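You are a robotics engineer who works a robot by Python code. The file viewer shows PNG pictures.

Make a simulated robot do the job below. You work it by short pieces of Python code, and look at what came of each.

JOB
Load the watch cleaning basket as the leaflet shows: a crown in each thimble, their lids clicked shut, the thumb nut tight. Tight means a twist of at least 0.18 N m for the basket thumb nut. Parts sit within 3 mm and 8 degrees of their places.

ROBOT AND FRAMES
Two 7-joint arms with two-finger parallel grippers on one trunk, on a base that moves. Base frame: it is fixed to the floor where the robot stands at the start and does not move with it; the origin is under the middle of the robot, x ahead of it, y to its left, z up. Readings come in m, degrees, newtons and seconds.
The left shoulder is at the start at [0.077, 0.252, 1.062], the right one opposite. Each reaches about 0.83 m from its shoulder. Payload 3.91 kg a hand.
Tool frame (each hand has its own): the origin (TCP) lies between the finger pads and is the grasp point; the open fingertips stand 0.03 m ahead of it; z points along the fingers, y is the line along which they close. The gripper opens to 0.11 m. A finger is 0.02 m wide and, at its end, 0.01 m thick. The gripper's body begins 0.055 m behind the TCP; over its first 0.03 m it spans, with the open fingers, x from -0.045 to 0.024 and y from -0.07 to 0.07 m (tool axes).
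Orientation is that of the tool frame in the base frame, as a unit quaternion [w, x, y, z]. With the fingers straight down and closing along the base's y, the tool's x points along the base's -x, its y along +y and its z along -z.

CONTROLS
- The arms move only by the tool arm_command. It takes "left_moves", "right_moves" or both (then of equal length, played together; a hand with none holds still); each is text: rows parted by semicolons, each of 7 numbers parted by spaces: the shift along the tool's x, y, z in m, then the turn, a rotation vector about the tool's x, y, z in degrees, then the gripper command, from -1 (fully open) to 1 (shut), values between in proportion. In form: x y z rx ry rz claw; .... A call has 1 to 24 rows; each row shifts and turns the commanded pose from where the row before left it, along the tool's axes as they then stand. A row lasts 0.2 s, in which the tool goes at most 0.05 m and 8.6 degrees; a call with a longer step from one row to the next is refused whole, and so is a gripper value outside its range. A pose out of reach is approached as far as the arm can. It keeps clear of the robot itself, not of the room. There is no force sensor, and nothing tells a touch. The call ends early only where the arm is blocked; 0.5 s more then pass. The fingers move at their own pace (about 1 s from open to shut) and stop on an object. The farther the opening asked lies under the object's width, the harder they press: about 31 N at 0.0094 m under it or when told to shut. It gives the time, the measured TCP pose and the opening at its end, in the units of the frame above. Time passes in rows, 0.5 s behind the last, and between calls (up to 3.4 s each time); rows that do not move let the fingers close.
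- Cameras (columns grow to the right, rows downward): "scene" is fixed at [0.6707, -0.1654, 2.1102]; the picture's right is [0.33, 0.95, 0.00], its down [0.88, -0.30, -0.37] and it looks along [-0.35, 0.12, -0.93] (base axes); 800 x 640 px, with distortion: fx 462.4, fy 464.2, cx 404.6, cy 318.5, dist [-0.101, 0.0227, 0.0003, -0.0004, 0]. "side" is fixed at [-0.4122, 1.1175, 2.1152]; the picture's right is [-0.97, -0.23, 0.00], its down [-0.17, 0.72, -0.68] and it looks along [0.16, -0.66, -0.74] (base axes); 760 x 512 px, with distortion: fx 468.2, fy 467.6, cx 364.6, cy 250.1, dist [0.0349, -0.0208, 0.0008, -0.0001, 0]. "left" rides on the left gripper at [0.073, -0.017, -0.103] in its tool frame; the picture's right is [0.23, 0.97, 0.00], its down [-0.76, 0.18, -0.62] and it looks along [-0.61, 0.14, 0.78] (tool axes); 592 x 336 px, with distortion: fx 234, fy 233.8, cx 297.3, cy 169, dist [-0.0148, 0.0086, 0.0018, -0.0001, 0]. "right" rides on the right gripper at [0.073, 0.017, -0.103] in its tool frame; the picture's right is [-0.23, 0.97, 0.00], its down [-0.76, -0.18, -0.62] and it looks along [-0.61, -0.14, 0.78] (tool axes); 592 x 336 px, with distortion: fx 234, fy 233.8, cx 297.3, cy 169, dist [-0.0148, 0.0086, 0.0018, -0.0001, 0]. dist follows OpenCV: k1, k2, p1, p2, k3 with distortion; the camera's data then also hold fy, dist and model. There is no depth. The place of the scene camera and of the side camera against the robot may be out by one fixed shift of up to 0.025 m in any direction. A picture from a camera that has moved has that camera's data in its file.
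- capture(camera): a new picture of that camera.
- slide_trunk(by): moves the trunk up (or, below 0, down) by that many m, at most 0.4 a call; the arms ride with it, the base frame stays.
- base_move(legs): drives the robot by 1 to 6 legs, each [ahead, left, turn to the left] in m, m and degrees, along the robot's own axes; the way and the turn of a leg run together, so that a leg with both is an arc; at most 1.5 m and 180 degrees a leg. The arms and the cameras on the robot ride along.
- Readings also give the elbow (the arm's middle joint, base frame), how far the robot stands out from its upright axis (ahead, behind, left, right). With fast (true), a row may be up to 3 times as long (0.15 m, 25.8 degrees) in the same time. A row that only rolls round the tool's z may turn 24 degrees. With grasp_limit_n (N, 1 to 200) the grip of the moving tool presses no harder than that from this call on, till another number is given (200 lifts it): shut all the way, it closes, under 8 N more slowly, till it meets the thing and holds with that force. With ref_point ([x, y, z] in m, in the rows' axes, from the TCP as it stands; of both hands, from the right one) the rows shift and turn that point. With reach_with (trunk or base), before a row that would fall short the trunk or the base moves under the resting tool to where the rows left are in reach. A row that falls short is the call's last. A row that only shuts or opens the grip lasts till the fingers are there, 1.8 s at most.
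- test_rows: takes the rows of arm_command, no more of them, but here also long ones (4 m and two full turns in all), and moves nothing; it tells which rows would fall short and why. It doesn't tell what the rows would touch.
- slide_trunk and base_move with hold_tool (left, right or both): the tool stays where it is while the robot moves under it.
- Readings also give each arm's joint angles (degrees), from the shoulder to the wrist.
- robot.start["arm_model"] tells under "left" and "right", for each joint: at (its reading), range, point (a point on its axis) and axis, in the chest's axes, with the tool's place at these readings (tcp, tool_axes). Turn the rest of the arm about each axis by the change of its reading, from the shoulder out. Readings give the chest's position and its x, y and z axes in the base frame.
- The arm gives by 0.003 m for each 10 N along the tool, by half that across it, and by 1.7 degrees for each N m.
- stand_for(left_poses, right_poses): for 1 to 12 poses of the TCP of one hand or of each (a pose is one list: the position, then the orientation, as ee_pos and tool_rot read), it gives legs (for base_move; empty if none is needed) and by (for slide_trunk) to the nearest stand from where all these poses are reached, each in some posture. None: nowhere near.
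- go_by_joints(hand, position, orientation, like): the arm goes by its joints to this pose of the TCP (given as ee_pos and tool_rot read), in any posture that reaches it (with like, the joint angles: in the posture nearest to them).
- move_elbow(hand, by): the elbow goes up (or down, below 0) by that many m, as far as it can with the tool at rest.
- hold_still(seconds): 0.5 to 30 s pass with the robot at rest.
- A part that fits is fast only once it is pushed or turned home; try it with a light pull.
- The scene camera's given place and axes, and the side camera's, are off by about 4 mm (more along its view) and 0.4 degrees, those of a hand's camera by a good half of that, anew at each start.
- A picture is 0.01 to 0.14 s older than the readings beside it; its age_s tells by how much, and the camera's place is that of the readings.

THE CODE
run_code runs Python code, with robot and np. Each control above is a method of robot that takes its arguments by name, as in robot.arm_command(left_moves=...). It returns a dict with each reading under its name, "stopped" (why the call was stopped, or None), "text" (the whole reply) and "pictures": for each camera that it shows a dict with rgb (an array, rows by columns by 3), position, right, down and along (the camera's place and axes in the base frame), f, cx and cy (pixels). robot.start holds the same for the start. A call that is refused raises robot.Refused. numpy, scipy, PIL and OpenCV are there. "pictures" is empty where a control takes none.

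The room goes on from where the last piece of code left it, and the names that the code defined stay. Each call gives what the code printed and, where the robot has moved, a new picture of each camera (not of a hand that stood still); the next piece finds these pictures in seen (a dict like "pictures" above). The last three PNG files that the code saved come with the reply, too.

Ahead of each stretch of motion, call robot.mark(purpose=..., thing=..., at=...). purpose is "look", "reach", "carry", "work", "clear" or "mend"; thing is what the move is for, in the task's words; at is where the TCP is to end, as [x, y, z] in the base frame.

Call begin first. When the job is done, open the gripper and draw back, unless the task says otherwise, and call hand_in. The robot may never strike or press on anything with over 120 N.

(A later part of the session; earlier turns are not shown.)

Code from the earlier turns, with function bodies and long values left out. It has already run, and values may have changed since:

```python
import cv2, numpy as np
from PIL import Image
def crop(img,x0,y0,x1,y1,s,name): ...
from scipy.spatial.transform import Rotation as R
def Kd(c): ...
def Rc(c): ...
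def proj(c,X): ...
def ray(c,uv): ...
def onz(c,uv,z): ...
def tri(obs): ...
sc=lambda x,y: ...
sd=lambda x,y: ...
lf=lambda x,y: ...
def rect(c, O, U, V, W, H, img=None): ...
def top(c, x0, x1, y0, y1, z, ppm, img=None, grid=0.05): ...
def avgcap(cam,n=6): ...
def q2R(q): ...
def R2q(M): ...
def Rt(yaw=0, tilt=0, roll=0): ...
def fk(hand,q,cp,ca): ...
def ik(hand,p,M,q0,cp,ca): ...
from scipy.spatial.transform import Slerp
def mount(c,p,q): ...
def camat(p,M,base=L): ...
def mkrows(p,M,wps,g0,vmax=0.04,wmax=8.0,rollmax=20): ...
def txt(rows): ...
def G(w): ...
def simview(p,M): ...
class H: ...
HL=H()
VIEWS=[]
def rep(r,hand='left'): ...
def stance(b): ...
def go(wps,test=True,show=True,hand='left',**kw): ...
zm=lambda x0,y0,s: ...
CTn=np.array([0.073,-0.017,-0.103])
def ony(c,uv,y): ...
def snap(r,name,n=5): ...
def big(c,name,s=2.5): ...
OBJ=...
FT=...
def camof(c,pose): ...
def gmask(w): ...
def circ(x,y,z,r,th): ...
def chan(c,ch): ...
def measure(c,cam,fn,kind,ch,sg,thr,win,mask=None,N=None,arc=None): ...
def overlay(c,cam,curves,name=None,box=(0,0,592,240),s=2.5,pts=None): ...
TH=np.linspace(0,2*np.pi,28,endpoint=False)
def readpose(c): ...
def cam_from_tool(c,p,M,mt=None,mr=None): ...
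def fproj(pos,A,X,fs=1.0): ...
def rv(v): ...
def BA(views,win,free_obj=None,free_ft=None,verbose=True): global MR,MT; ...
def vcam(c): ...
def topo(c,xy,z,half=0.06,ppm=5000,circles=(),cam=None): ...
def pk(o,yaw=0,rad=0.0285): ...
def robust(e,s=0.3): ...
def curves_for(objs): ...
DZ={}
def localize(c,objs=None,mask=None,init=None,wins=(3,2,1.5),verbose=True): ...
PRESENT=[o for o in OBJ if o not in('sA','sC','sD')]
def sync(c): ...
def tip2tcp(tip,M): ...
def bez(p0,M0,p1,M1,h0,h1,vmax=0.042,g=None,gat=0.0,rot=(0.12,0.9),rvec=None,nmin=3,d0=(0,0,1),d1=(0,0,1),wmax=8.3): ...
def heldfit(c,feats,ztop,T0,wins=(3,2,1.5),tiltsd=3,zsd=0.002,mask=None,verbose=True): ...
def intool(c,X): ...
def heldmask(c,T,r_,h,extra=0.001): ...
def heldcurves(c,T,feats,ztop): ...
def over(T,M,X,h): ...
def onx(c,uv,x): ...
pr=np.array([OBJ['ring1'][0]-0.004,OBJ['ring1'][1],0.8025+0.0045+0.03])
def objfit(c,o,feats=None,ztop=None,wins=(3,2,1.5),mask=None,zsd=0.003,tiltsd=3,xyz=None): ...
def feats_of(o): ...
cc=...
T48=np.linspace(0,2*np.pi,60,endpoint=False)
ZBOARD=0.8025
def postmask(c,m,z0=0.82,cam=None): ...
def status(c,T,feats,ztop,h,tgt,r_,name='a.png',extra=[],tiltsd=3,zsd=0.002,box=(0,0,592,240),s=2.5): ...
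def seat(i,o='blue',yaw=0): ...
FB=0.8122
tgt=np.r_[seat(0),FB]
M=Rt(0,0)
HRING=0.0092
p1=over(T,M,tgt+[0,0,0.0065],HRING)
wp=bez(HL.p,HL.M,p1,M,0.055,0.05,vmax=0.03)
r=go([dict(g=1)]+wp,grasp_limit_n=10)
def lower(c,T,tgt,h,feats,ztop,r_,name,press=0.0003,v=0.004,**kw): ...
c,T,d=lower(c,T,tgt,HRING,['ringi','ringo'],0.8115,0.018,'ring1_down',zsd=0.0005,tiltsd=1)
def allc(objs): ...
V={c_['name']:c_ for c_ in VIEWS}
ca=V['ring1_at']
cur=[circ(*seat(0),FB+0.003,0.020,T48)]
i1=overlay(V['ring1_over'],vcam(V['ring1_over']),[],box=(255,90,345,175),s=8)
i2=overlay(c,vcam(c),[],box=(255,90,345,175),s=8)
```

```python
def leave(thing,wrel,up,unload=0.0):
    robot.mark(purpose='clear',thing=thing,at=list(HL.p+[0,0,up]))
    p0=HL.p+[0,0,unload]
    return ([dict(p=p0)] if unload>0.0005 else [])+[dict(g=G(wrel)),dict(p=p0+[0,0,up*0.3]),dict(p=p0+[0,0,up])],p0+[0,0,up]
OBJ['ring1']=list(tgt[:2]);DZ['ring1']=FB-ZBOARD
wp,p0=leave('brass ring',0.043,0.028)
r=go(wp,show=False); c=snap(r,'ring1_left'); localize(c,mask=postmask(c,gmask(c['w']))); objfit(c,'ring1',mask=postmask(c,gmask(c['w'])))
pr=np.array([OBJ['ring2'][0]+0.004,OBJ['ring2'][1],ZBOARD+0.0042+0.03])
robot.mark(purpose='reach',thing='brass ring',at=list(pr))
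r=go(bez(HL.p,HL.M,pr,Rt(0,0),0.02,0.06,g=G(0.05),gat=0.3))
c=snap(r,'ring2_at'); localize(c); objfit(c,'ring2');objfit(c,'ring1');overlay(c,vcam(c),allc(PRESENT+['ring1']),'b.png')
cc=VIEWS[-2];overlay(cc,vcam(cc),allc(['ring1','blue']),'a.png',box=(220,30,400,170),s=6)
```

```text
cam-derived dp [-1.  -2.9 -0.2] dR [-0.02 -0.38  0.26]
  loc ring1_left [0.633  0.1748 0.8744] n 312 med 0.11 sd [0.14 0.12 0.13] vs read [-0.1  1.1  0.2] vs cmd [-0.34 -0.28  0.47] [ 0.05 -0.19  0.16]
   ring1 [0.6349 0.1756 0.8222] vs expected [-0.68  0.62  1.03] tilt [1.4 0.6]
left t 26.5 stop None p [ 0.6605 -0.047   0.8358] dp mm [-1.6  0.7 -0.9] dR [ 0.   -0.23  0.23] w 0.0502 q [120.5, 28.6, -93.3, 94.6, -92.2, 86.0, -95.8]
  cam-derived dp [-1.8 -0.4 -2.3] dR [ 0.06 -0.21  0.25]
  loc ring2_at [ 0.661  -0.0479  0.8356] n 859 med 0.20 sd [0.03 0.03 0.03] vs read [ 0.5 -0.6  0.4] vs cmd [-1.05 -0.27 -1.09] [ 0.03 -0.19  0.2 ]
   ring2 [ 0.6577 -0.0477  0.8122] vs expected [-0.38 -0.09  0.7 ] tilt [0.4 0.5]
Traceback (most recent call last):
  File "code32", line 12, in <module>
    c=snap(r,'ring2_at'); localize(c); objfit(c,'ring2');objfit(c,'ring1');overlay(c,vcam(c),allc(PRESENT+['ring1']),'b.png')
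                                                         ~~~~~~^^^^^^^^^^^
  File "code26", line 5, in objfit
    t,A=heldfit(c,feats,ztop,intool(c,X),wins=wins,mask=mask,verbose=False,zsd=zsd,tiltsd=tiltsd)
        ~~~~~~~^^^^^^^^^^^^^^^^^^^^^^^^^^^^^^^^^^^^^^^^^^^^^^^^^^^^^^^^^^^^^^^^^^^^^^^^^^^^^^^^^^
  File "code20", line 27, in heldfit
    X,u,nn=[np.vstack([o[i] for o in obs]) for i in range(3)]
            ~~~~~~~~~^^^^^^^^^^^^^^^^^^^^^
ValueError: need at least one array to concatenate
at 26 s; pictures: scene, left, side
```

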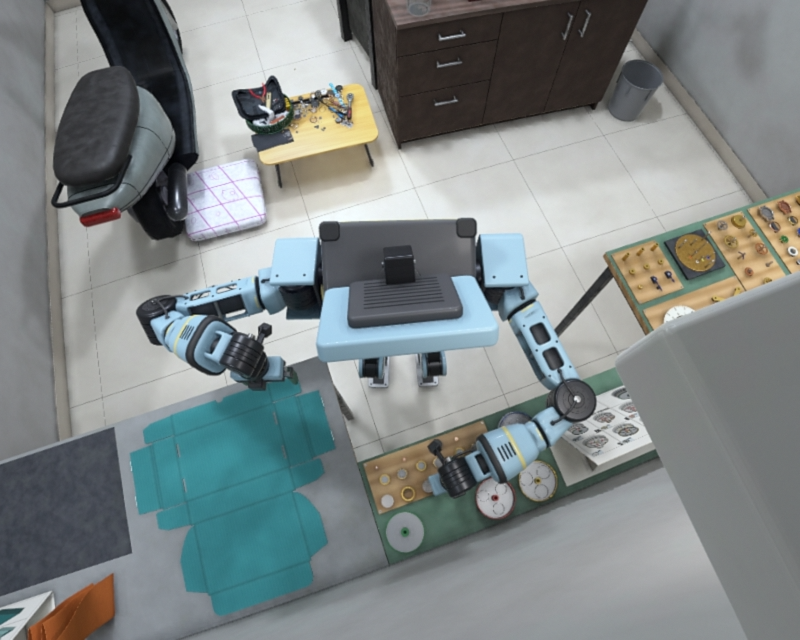

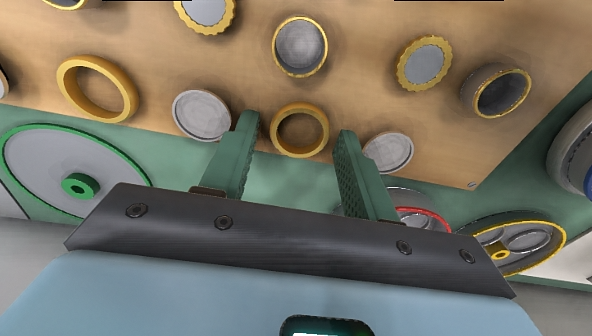

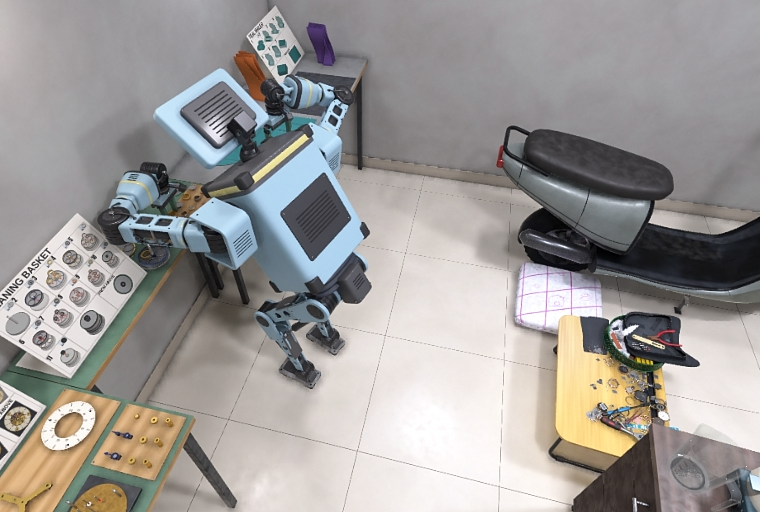

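```python
ZSTACK=[0.826]
def gpts(w):
    P_=[]
    for s in(-1,1):
        for z,t_ in((0.03,0.010),(0.015,0.010),(0.002,0.016),(-0.02,0.018),(-0.045,0.021)):
            for x in(-0.0095,0,0.0095):
                for y in(0,t_): P_.append([x,s*(w/2+y),z])
    yb=max(0.056,w/2+0.018)
    for z in(-0.055,-0.085,-0.13):
        for x in np.linspace(-0.045,0.024,6):
            for y in np.linspace(-yb,yb,9): P_.append([x,y,z])
    for d in([0,0,0.02],[0.02,0,0],[0,0.022,0],[0,-0.022,0]): P_.append(CTn+d)
    for z in(-0.16,-0.2,-0.24):
        for a in np.arange(0,6.28,0.785): P_.append([0.06*np.cos(a),0.06*np.sin(a),z])
    return np.array(P_)
def obstacles(skip=()):
    O_={'post':(*OBJ['base'],0.004,0.8815),'stack':(*OBJ['base'],0.052,ZSTACK[0])}
    for o in PRESENT:
        k=o.rstrip('123')
        if o in skip or np.hypot(*(np.array(OBJ[o])-OBJ['base']))<0.06: continue
        rh=dict(yellow=(0.052,0.811),red=(0.052,0.823),green=(0.052,0.808),ring=(0.018,0.812),back=(0.016,0.815),th=(0.013,0.817),lid=(0.015,0.810),nut=(0.015,0.816),crown=(0.005,0.814)).get(k)
        if rh: O_[o]=(*OBJ[o],*rh)
    return {k:v for k,v in O_.items() if k not in skip}
def clear(wp,w,held=None,skip=(),into=None,p0=None,M0=None):
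    """min distances (mm) along the lagged path; into=(x,y,r): inside this circle the stack is open"""
    ps=[HL.p if p0 is None else p0];Ms=[HL.M if M0 is None else M0]
    for d in wp: ps.append(np.array(d.get('p',ps[-1])));Ms.append(d.get('M',Ms[-1]))
    ps+=[ps[-1]]*2;Ms+=[Ms[-1]]*2
    tt=np.arange(0,len(ps)-1+1e-9,0.2); sl=Slerp(np.arange(len(ps)),R.from_matrix(Ms))(tt).as_matrix()
    pp=np.stack([np.interp(tt,np.arange(len(ps)),np.array(ps)[:,k]) for k in range(3)],1)
    for i in range(1,len(pp)): pp[i]=pp[i-1]+0.4*(pp[i]-pp[i-1]); sl[i]=R.from_matrix([sl[i-1],sl[i]]).mean(weights=[.6,.4]).as_matrix()
    G_=gpts(w)
    if held is not None:
        T_,r_,h=held; G_=np.vstack([G_,np.vstack([circ(0,0,z,q,TH) for z in(0,-h) for q in np.arange(r_,0.005,-0.006)])@T_[1].T+T_[0]])
    X=(np.einsum('nij,kj->nki',sl,G_)+pp[:,None]).reshape(-1,3); out={}
    for k,(x,y,r_,zt) in obstacles(skip).items():
        rad=np.hypot(X[:,0]-x,X[:,1]-y); dr=rad-r_
        if k=='stack' and into: dr=np.abs(rad-0.0508)-0.0013
        out[k]=np.hypot(np.maximum(dr,0),np.maximum(X[:,2]-zt,0)).min()
    nl=((0.592+0.557*(X[:,2]-0.80))-X[:,0])*0.874
    out['leaf']=np.hypot(np.maximum(nl,0),np.maximum(0.242-X[:,1],0))[X[:,2]<1.09].min(); out['wall']=(0.802-X[:,0]).min()
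    print('  clear',{k:round(v*1e3,1) for k,v in sorted(out.items(),key=lambda a:a[1])[:5]}); return out
def halfsync(c): HL.p=HL.p+0.5*(c['tp']-HL.p);HL.M=R.from_matrix([HL.M,c['tM']]).mean().as_matrix()
def placeM(T,yaw,tilt=0): return Rt(yaw,tilt)
T=intool(c,[*OBJ['ring2'],0.8117]);T[0][1]=0; halfsync(c)
tgt=np.r_[seat(1),FB]; M=Rt(-60,0)
p1=over(T,M,tgt+[0,0,0.0065],HRING)
wp=bez(HL.p,HL.M,p1,M,0.09,0.20,rot=(0.1,0.7),vmax=0.045)
PRESENT.remove('ring2')
print(np.array([w['p']+w['M']@T[0]-[0,0,HRING] for w in wp])); o=clear(wp,0.036,(T,0.018,HRING),into=True)
print(robot.test_rows(left_moves=txt(mkrows(HL.p,HL.M,wp,1)[0]))['text'])
```

```text
[[ 0.6583 -0.0467  0.8139]
 [ 0.6556 -0.0366  0.8384]
 [ 0.65   -0.0154  0.8652]
 [ 0.6431  0.0105  0.8871]
 [ 0.6354  0.0393  0.9048]
 [ 0.6272  0.0704  0.9178]
 [ 0.6186  0.1031  0.9249]
 [ 0.6098  0.1364  0.9234]
 [ 0.6019  0.1667  0.9094]
 [ 0.5962  0.1874  0.8829]
 [ 0.5935  0.1973  0.8501]
 [ 0.5929  0.1995  0.8273]
 [ 0.5929  0.1997  0.8187]]
  clear {'post': np.float64(0.0), 'stack': np.float64(2.8), 'back1': np.float64(11.8), 'back2': np.float64(13.1), 'leaf': np.float64(14.5)}
every row is in reach
at 26 s; pictures: scene, side
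```

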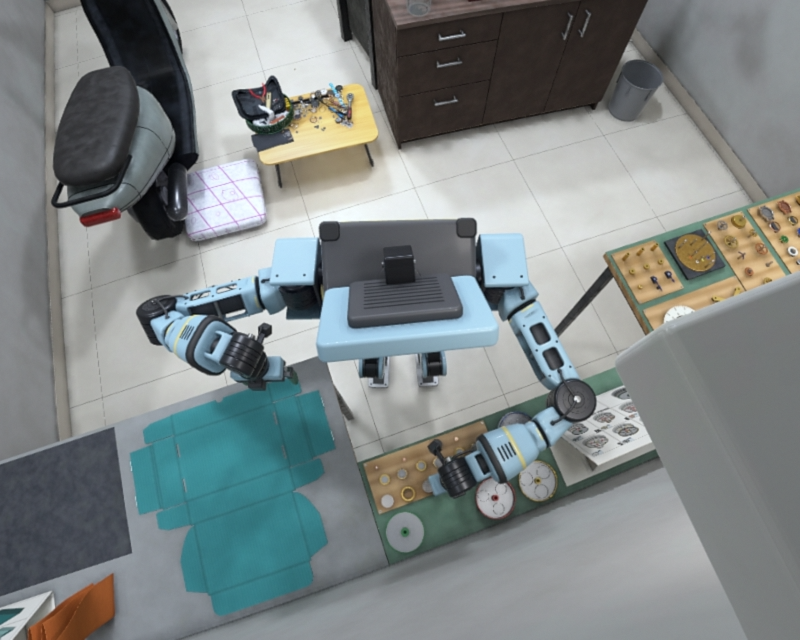

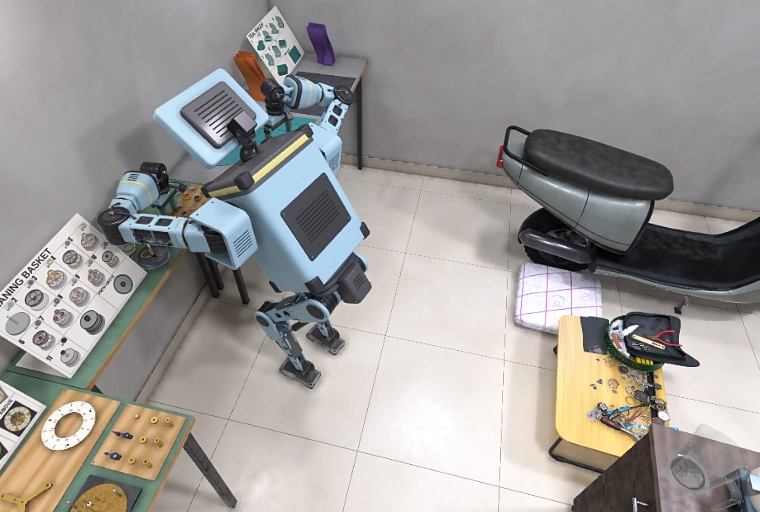

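```python
from scipy.special import comb
def path(ctrl,M1,vmax=0.045,g=None,gat=0.0,rot=(0.1,0.8),rvec=None,wmax=8.3,p0=None,M0=None,ease=(2.2,3.0),nmin=3):
    """Bezier from the present pose through control points (the last is the goal)"""
    p0=HL.p if p0 is None else p0; M0=HL.M if M0 is None else M0
    C=np.array([p0]+list(ctrl),float);k=len(C)-1;t=np.linspace(0,1,500)[:,None]
    B=sum(comb(k,i)*t**i*(1-t)**(k-i)*C[i] for i in range(k+1))
    s=np.r_[0,np.cumsum(np.linalg.norm(np.diff(B,axis=0),axis=1))];Ltot=s[-1]
    w=R.from_matrix(M1@M0.T).as_rotvec() if rvec is None else np.radians(rvec)
    for n in range(nmin,60):
        u=np.arange(1,n+1)/n; sp=np.minimum(1,np.minimum((np.arange(n)+0.7)/ease[0],(n-np.arange(n)-0.4)/ease[1])); f=np.cumsum(sp)/sp.sum()
        fr=np.clip((u-rot[0])/(rot[1]-rot[0]),0,1)
        if np.diff(np.r_[0,f]).max()*Ltot<=vmax and np.degrees(np.diff(np.r_[0,fr]).max()*np.linalg.norm(w))<=wmax: break
    out=[]
    for i in range(n):
        d=dict(p=np.array([np.interp(f[i]*Ltot,s,B[:,j]) for j in range(3)]),M=rv(w*fr[i])@M0,v=0.05,w=8.55)
        if g is not None and u[i]>gat: d['g']=g
        out.append(d)
    return out
UP=np.array([0,0,1.])
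def to_seat(i,p1,M,p0=None,hs=0.05,**kw):
    p0=HL.p if p0 is None else p0; zt=max(p1[2],p0[2])
    if i==0: C=[p0+UP*0.06,[max(p0[0],0.66),0.09,zt+hs],p1+[0.006,0,hs],p1+UP*hs*0.6,p1]
    if i==2: C=[p0+UP*0.06,p1+[-0.004,-0.02,hs*1.2],p1+UP*hs*0.8,p1]
    if i==1: C=[p0+UP*0.07,[0.51,0.06,zt+hs],[0.50,0.23,zt+hs],p1+[-0.008,0.014,hs],p1+UP*hs*0.6,p1]
    return path(C,M,p0=p0,**kw)
wp=to_seat(1,p1,M,rot=(0.1,0.72))
print(np.array([w['p']+w['M']@T[0]-[0,0,HRING] for w in wp])); o=clear(wp,0.036,(T,0.018,HRING),into=True)
assert o['post']>0.005 and min(o.values())>0.0025
robot.mark(purpose='carry',thing='brass ring',at=list(p1-[0,0,0.0065]))
r=go([dict(g=1)]+wp,grasp_limit_n=10); c=snap(r,'ring2_over')
PRESENT.append('ring1');DZ['ring1']=0.0100;OBJ['ring1']=[0.6353,0.1756]
T,d=status(c,T,['ringi','ringo'],0.8115,HRING,tgt,0.018,extra=[circ(*seat(1),FB+0.003,0.02,TH)],zsd=0.0005)
```

```text
[[ 0.6567 -0.0464  0.8145]
 [ 0.642  -0.0332  0.8347]
 [ 0.6186 -0.0079  0.8486]
 [ 0.5967  0.0212  0.8565]
 [ 0.5776  0.0528  0.8614]
 [ 0.5622  0.0865  0.8644]
 [ 0.5517  0.1222  0.8658]
 [ 0.5491  0.1593  0.8652]
 [ 0.5614  0.1934  0.8601]
 [ 0.5855  0.203   0.844 ]
 [ 0.5926  0.2     0.8261]
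 [ 0.5929  0.1997  0.8187]]
  clear {'stack': np.float64(1.9), 'post': np.float64(6.6), 'back1': np.float64(10.8), 'back2': np.float64(13.1), 'th2': np.float64(13.8)}
Traceback (most recent call last):
  File "code34", line 29, in <module>
    assert o['post']>0.005 and min(o.values())>0.0025
           ^^^^^^^^^^^^^^^^^^^^^^^^^^^^^^^^^^^^^^^^^^
AssertionError
at 26 s; pictures: none, as the robot has not moved
```

```python
def to_seat(i,p1,M,p0=None,hs=0.055,**kw):
    p0=HL.p if p0 is None else p0; zt=max(p1[2],p0[2])
    if i==0: C=[p0+UP*0.07,[max(p0[0],0.66),0.09,zt+hs],p1+[0.004,0,hs],p1+UP*hs*0.8,p1+UP*0.02,p1]
    if i==2: C=[p0+UP*0.07,p1+[-0.004,-0.03,hs*1.1],p1+UP*hs*0.9,p1+UP*0.02,p1]
    if i==1: C=[p0+UP*0.08,[0.51,0.05,zt+hs],[0.485,0.23,zt+hs],p1+[-0.006,0.012,hs],p1+UP*hs*0.8,p1+UP*0.025,p1]
    return path(C,M,p0=p0,**kw)
wp=to_seat(1,p1,M,rot=(0.1,0.72))
print(np.array([w['p']+w['M']@T[0]-[0,0,HRING] for w in wp])); o=clear(wp,0.036,(T,0.018,HRING),into=True)
assert o['post']>0.005 and min(o.values())>0.0025
robot.mark(purpose='carry',thing='brass ring',at=list(p1-[0,0,0.0065]))
r=go([dict(g=1)]+wp,grasp_limit_n=10); c=snap(r,'ring2_over')
PRESENT.append('ring1');DZ['ring1']=0.0100;OBJ['ring1']=[0.6353,0.1756]
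T,d=status(c,T,['ringi','ringo'],0.8115,HRING,tgt,0.018,extra=[circ(*seat(1),FB+0.003,0.02,TH)],zsd=0.0005)
```

```text
[[ 0.657  -0.0467  0.815 ]
 [ 0.6428 -0.0349  0.8374]
 [ 0.6185 -0.0101  0.8532]
 [ 0.5954  0.0192  0.8619]
 [ 0.5755  0.0515  0.8672]
 [ 0.5596  0.0862  0.8702]
 [ 0.5495  0.1231  0.8715]
 [ 0.5488  0.1613  0.8707]
 [ 0.5656  0.1943  0.8651]
 [ 0.5897  0.201   0.8462]
 [ 0.5928  0.1997  0.8263]
 [ 0.5929  0.1997  0.8187]]
  clear {'stack': np.float64(2.6), 'post': np.float64(6.6), 'back1': np.float64(11.7), 'back2': np.float64(13.1), 'th2': np.float64(14.4)}
left t 30.6 stop None p [0.5943 0.1982 0.8516] dp mm [-0.1  1.2 -0.2] dR [ 0.14 -0.21 -0.  ] w 0.0349 q [119.2, 74.2, -90.8, 129.1, -93.2, 87.8, -167.1]
  cam-derived dp [-0.5  0.9  0.1] dR [ 0.25 -0.2  -0.08]
  held [ 3.5309  0.0738 23.8628] shift [-0.5   0.07  0.03] tilt [-0.14  0.16] n 79 med 0.10 sd [0.23 0.08 0.43 1.25 1.03]
  loc ring2_over [0.595  0.199  0.8526] n 101 med 0.20 sd [0.13 0.22 0.28] vs read [0.7 0.8 0.9] vs cmd [0.62 1.98 0.83] [ 0.12 -0.16  0.  ]
  part bottom - target [0.5141 2.4835 7.3724] axis [ 0.04   -0.0683]
at 31 s; pictures: scene, left, side, a.png
```

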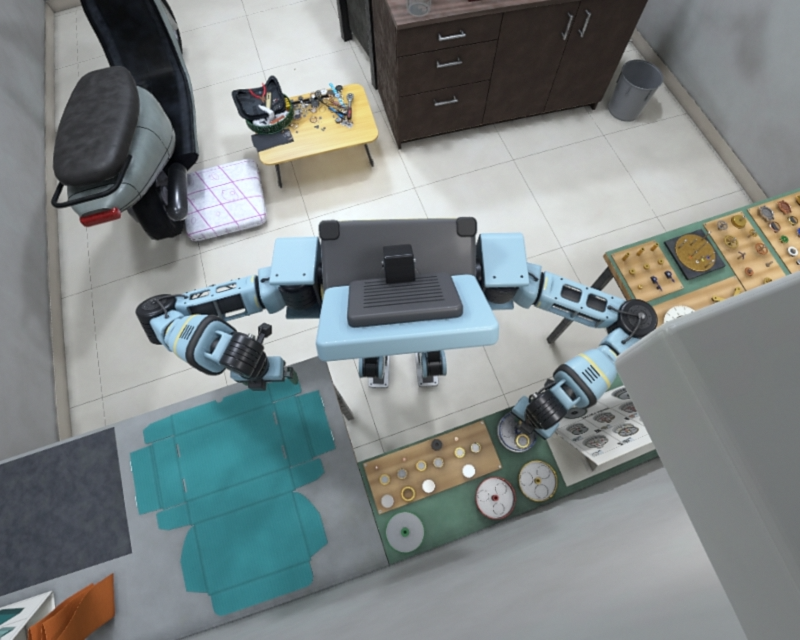

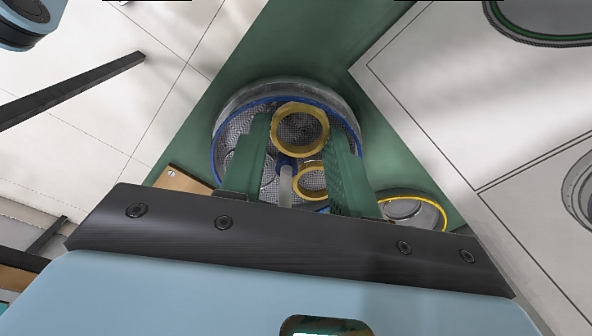

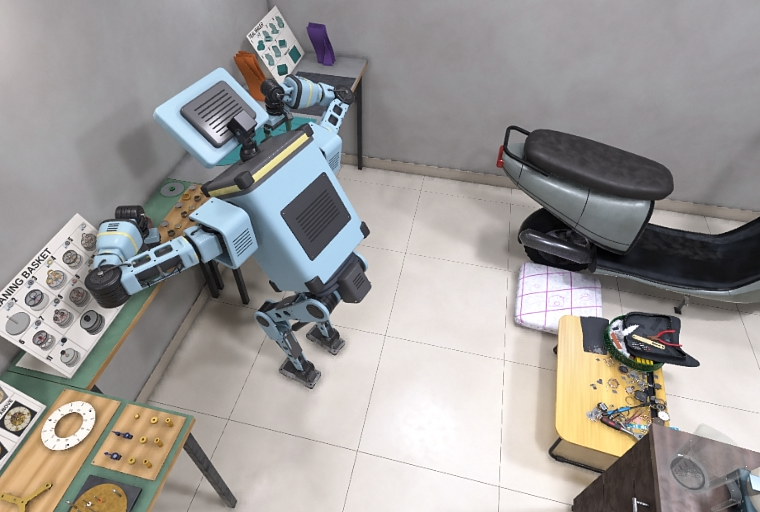

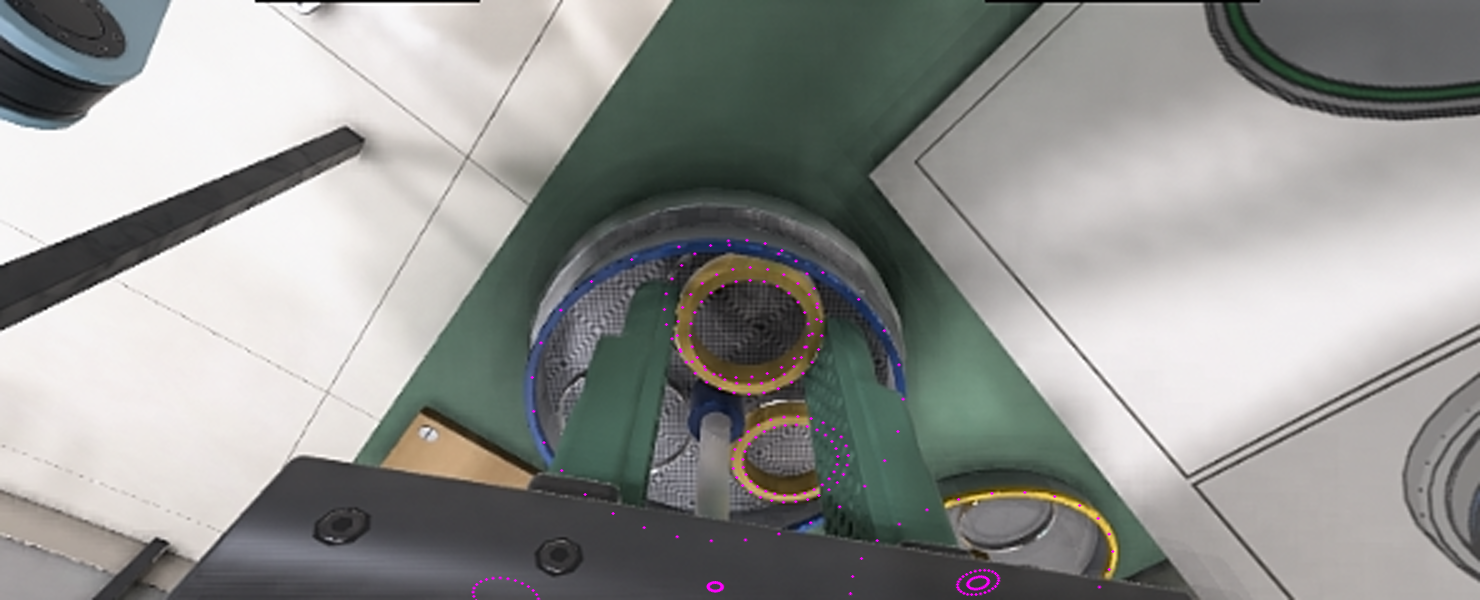

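```python
def lower(c,T,tgt,h,feats,ztop,r_,name,press=0.0003,v=0.004,**kw):
    sync(c); p1=over(T,HL.M,tgt-[0,0,press],h)
    dz=HL.p[2]-p1[2]
    r=go([dict(p=np.r_[p1[:2],HL.p[2]-0.2*dz]),dict(p=p1,v=v)]); c=snap(r,name)
    T,d=status(c,T,feats,ztop,h,tgt,r_,**kw); return c,T,d
c,T,d=lower(c,T,tgt,HRING,['ringi','ringo'],0.8115,0.018,'ring2_down',zsd=0.0005,tiltsd=1,box=(190,60,400,230),s=6,extra=[circ(*seat(i),FB+0.003,0.02,TH) for i in range(3)])
```

```text
left t 31.4 stop None p [0.5934 0.195  0.8464] dp mm [-1.1 -1.5  1.4] dR [ 0.08  0.04 -0.16] w 0.0349 q [118.5, 73.6, -90.9, 129.1, -93.8, 87.3, -166.5]
  cam-derived dp [-1.1 -2.   3.1] dR [ 0.11 -0.08  0.02]
  held [ 3.5541  0.0892 23.851 ] shift [-0.02  0.02  0.01] tilt [0.04 0.13] n 84 med 0.10 sd [0.22 0.08 0.4  1.02 0.91]
  loc ring2_down [0.5942 0.1956 0.8483] n 93 med 0.21 sd [0.13 0.23 0.28] vs read [0.8 0.8 1.1] vs cmd [-0.27 -0.95  3.33] [ 0.02  0.03 -0.02]
  part bottom - target [-0.3009 -0.917   3.048 ] axis [ 0.2024 -0.059 ]
at 31 s; pictures: scene, left, side, a.png
```

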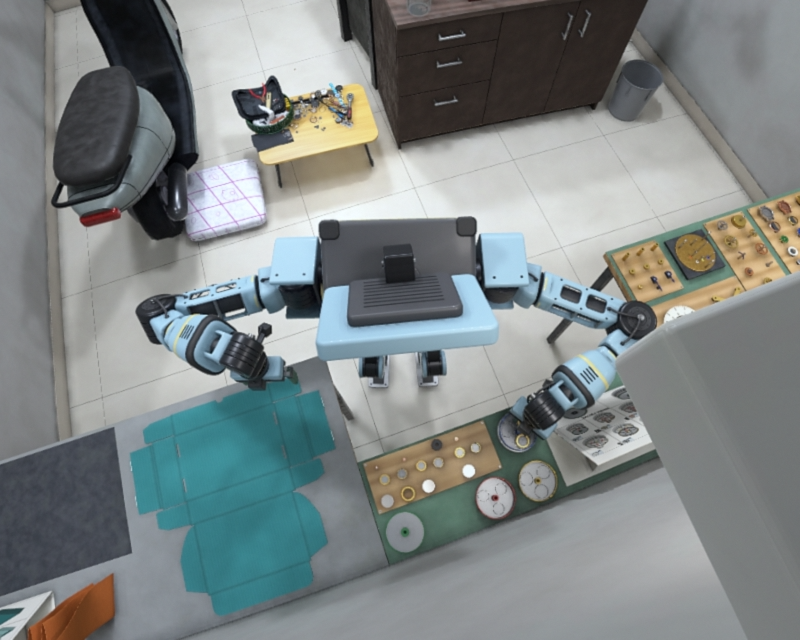

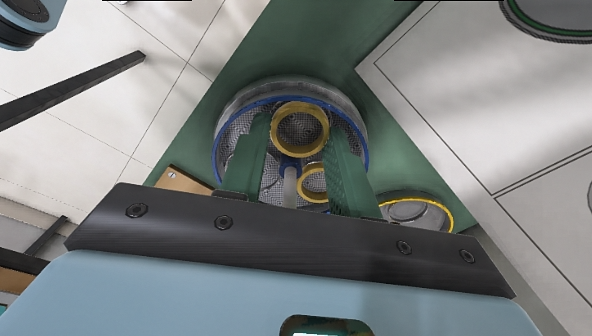

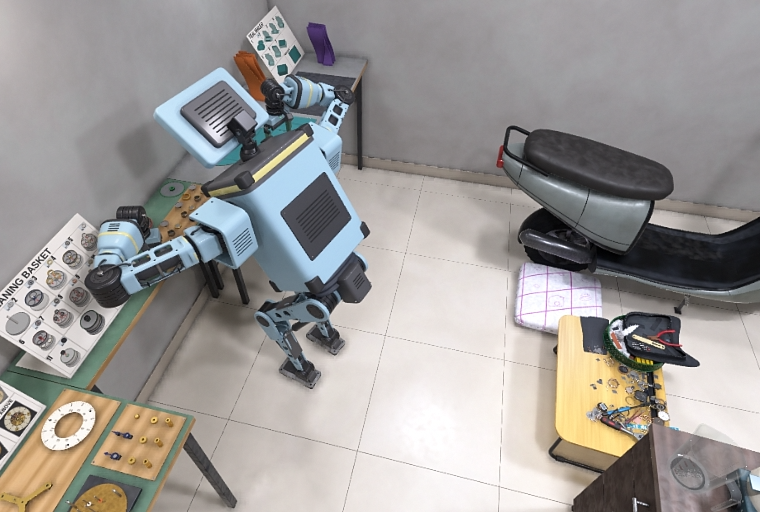

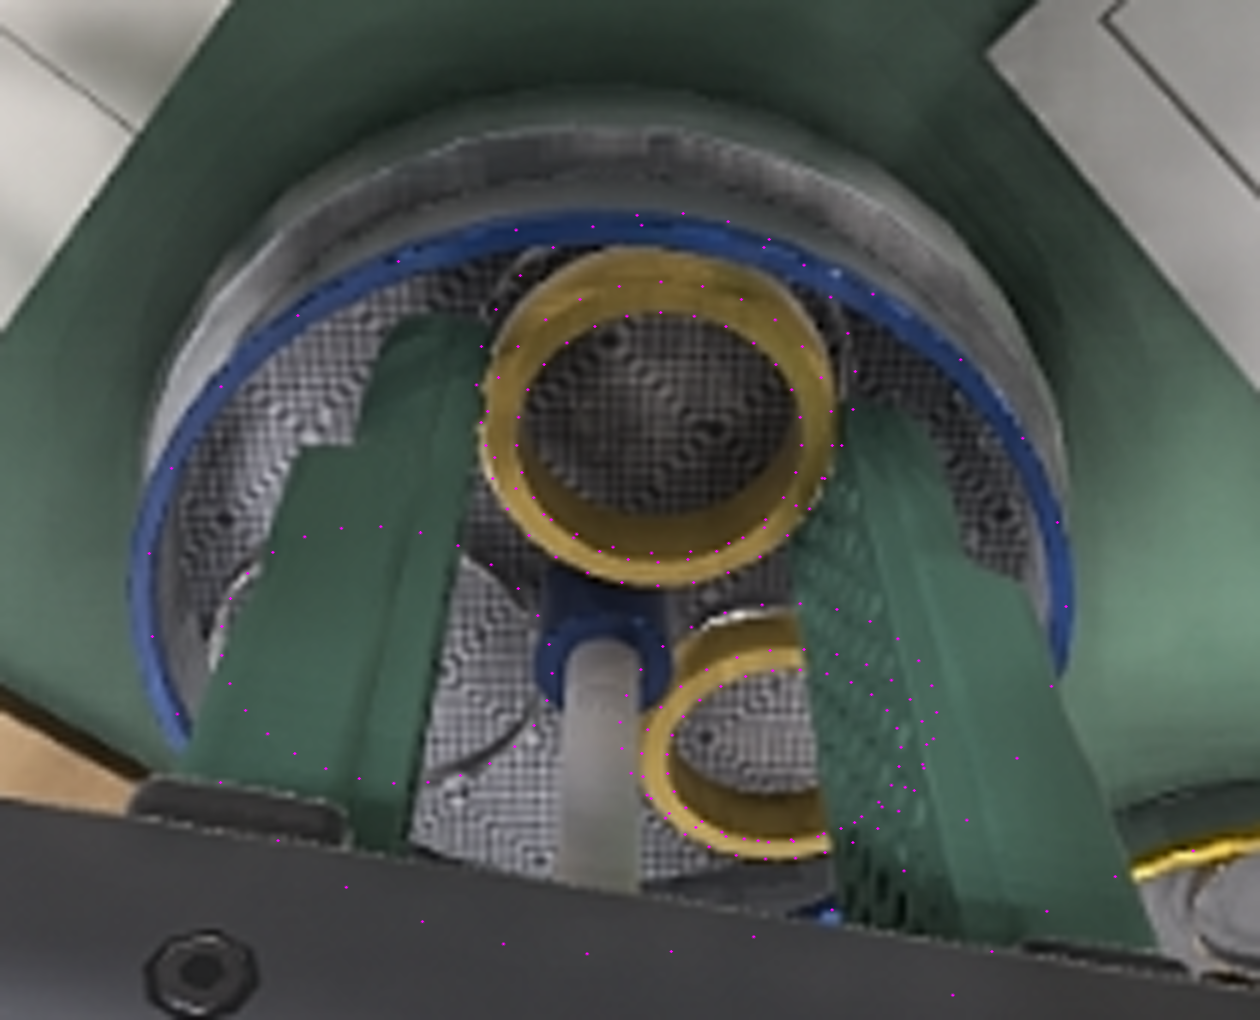

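```python
V={c_['name']:c_ for c_ in VIEWS};ca=V['ring1_at']
cur=[circ(*seat(i),z,0.020,T48) for i in (0,2) for z in (0.8152,)]
i1=overlay(ca,vcam(ca),cur,box=(425,10,555,185),s=6)
cur=[circ(*seat(i),z,0.020,T48) for i in (0,2) for z in (0.818,)]
i2=overlay(ca,vcam(ca),cur,box=(425,10,555,185),s=6)
Image.fromarray(np.hstack([i1,i2])).save('a.png')
cur=[circ(*OBJ['back1'],z,0.016,T48) for z in (0.8146,0.8116)]+[circ(*OBJ['lid1'],z,0.0145,T48) for z in (0.8096,0.8025)]
cb=V['blue_down'];overlay(cb,vcam(cb),cur,'b.png',box=(0,20,130,165),s=7)
```

```text
at 31 s; pictures: a.png, b.png
```

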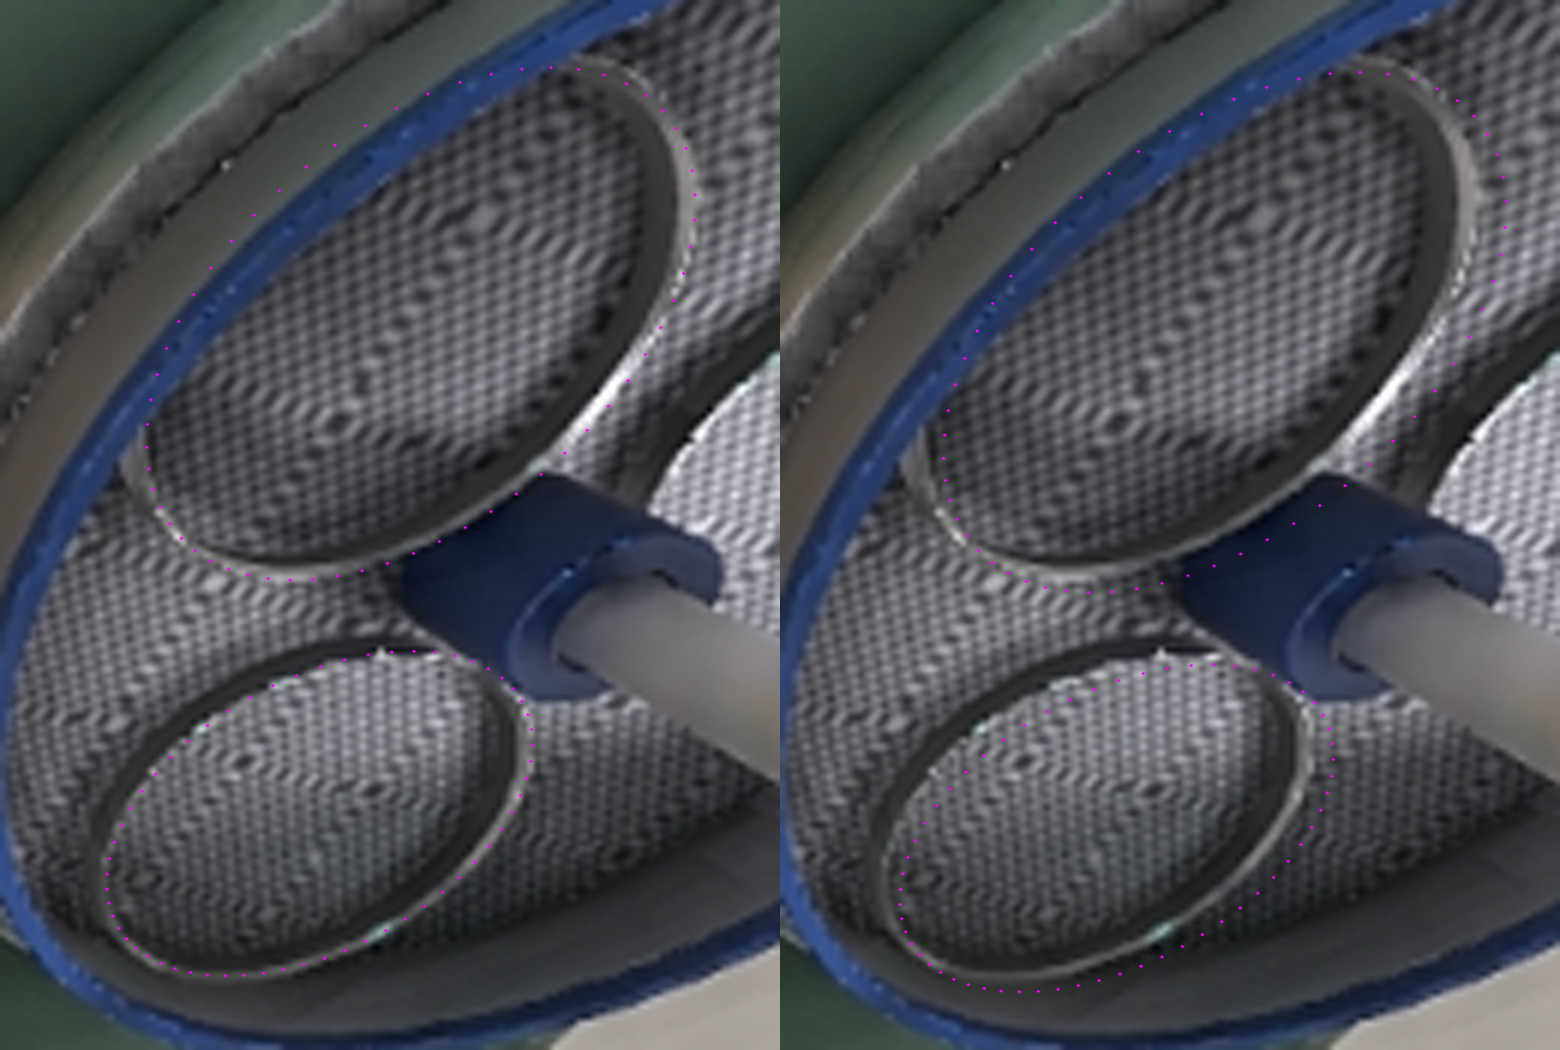

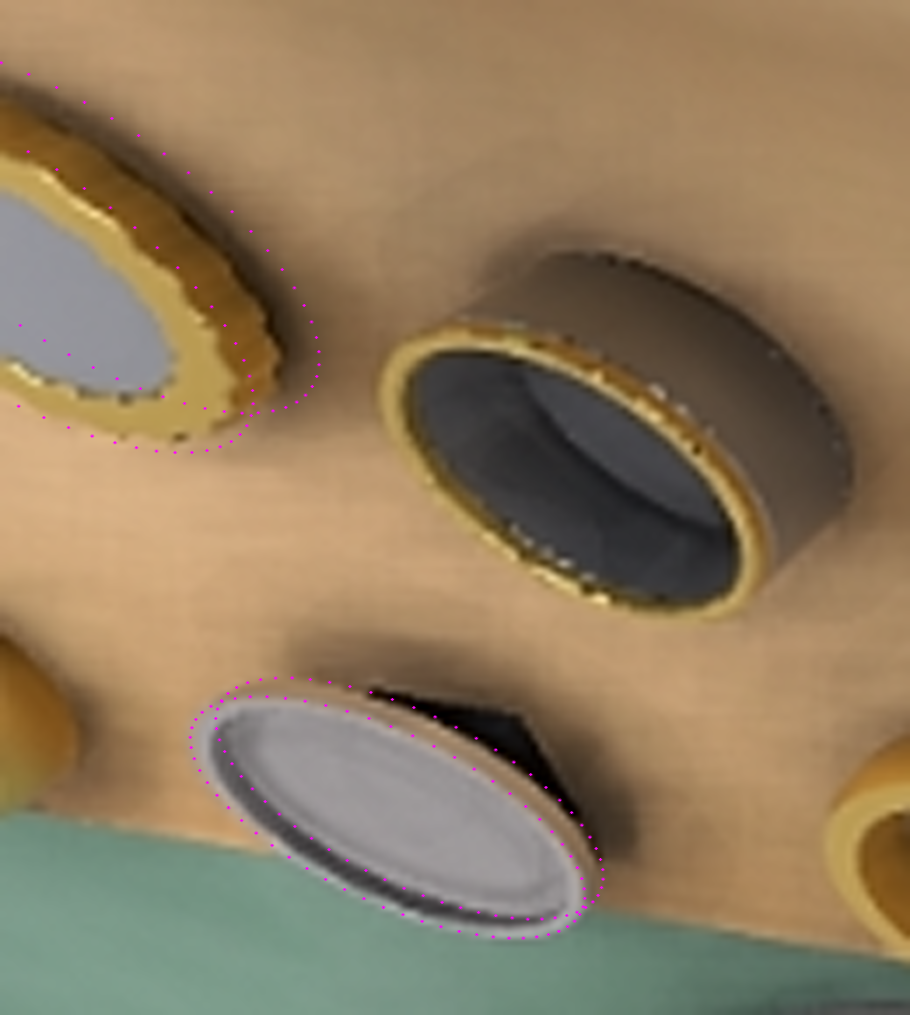

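```python
robot.mark(purpose='clear',thing='brass ring',at=list(HL.p+[0,0,0.035]))
p0=HL.p+[0.0002,0.0005,0.003]
r=go([dict(p=p0),dict(g=G(0.043)),dict(p=p0+UP*0.008),dict(p=p0+UP*0.028)]); c=snap(r,'ring2_left')
m=postmask(c,gmask(c['w']));localize(c,mask=m)
OBJ['ring2']=list(tgt[:2]);DZ['ring2']=FB-ZBOARD
objfit(c,'ring2',mask=m);objfit(c,'ring1',mask=m);objfit(c,'blue',mask=m)
overlay(c,vcam(c),allc(PRESENT+['ring2']),'a.png',box=(200,30,400,200),s=6)
```

```text
left t 32.9 stop None p [0.5941 0.1955 0.8738] dp mm [-0.6 -1.5 -2.2] dR [ 0.08  0.04 -0.16] w 0.0434 q [121.0, 73.8, -88.1, 129.2, -90.0, 90.9, -166.7]
  cam-derived dp [-0.9 -1.1  0.2] dR [ 0.15 -0.09 -0.07]
  loc ring2_left [0.5957 0.1968 0.8753] n 129 med 0.39 sd [0.14 0.18 0.3 ] vs read [1.8 1.  0.3] vs cmd [ 1.05 -0.23 -0.7 ] [ 0.09 -0.01 -0.28]
   ring2 [0.5932 0.1997 0.8209] vs expected [ 0.39  0.04 -0.3 ] tilt [ 0.7 -0.4]
   ring1 [0.6354 0.176  0.8205] vs expected [ 0.07  0.42 -0.94] tilt [-0.  -0.4]
   blue [0.6071 0.1747 0.8252] vs expected [-0.04 -0.32 -0.11] tilt [0.  0.3]
at 33 s; pictures: scene, left, side, a.png
```

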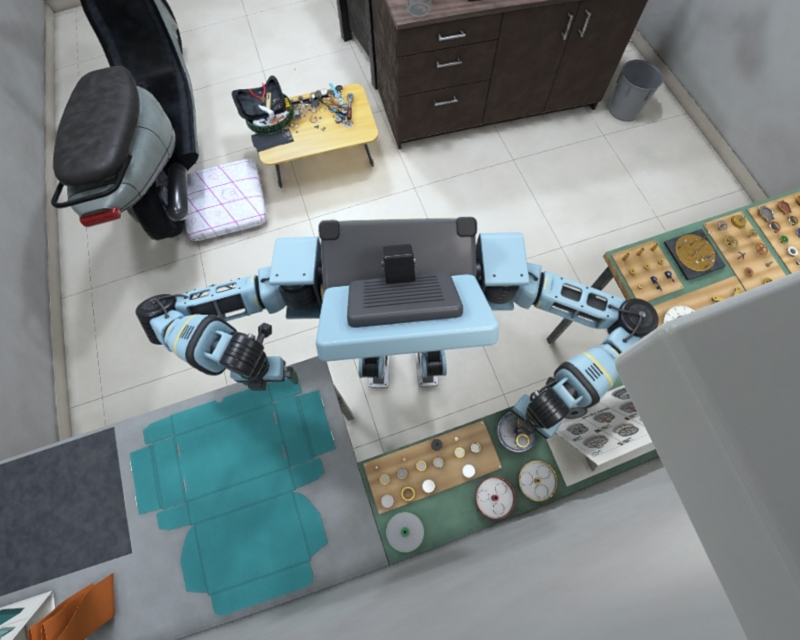

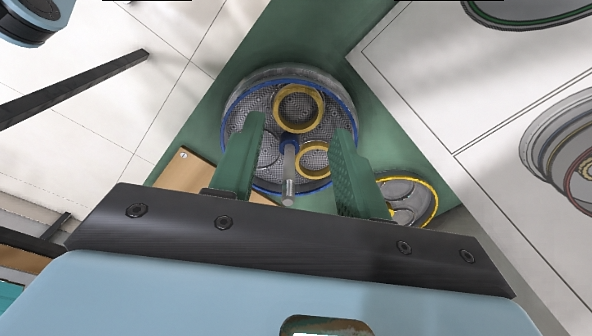

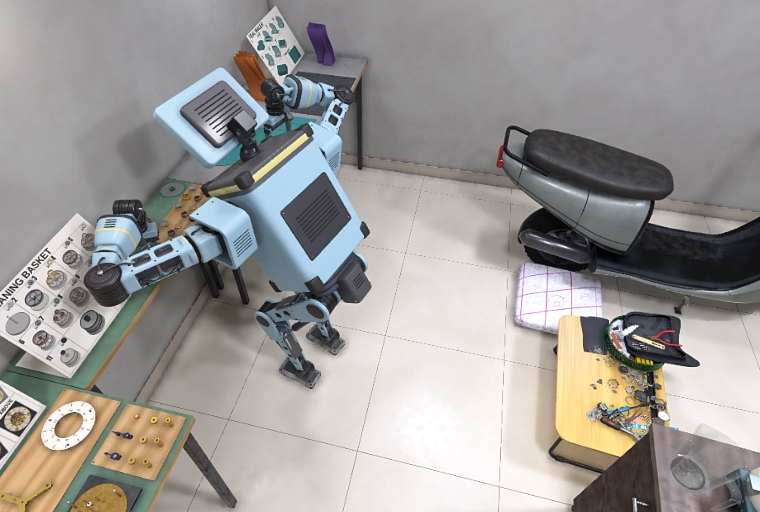

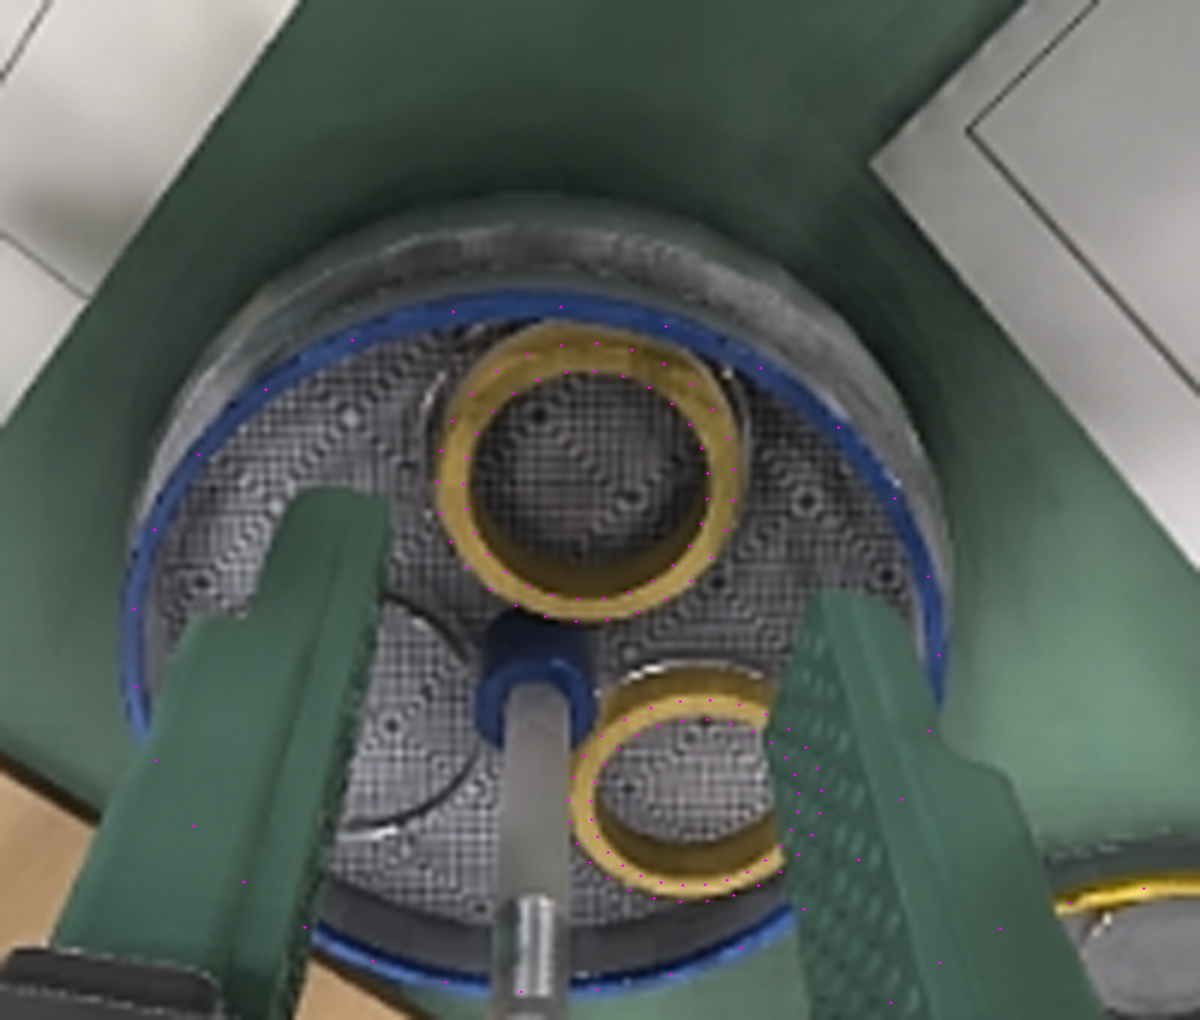

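```python
OBJ['ring2']=[0.5932,0.1997];DZ['ring2']=0.0096;DZ['ring1']=0.0096;PRESENT.append('ring2')
def from_seat(i,p1,M1,h=0.06,**kw):
    p0=HL.p; zt=p0[2]
    if i==1: C=[p0+[-0.01,0.012,0.025],[0.50,0.235,zt+0.03],[0.51,0.08,zt+0.03],p1+UP*(h+0.03),p1+UP*0.025,p1]
    elif i==0: C=[p0+[0.004,0,0.025],[0.66,0.1,zt+0.025],p1+UP*h,p1+UP*0.025,p1]
    else: C=[p0+[-0.003,-0.005,0.03],p1+UP*h,p1+UP*0.025,p1]
    return path(C,M1,**kw)
pr=np.array([OBJ['ring3'][0]+0.004,OBJ['ring3'][1],ZBOARD+0.0062+0.03])
wp=from_seat(1,pr,Rt(0,0),g=G(0.05),gat=0.4,rot=(0.25,0.8))
o=clear(wp,0.05,skip=('ring3',)); assert min(o.values())>0.003
robot.mark(purpose='reach',thing='brass ring',at=list(pr))
r=go(wp); c=snap(r,'ring3_at'); localize(c); objfit(c,'ring3'); overlay(c,vcam(c),allc(PRESENT),'b.png')
```

```text
clear {'back2': np.float64(5.1), 'back3': np.float64(6.3), 'post': np.float64(15.0), 'leaf': np.float64(16.8), 'stack': np.float64(19.8)}
left t 36.1 stop None p [ 0.6614 -0.1652  0.8377] dp mm [-0.7 -3.6 -1. ] dR [-0.11 -0.   -0.  ] w 0.0501 q [120.0, 8.2, -92.6, 72.1, -91.2, 86.4, -98.0]
  cam-derived dp [-1.5 -2.9 -1.7] dR [-0.12  0.06  0.06]
  loc ring3_at [ 0.6616 -0.1639  0.8378] n 676 med 0.19 sd [0.05 0.04 0.07] vs read [0.6 1.1 0.5] vs cmd [-0.54 -2.23 -0.89] [-0.12  0.07  0.05]
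   ring3 [ 0.6577 -0.1618  0.8123] vs expected [-0.42 -0.14  0.86] tilt [0.7 0.3]
at 36 s; pictures: scene, left, side, b.png
```

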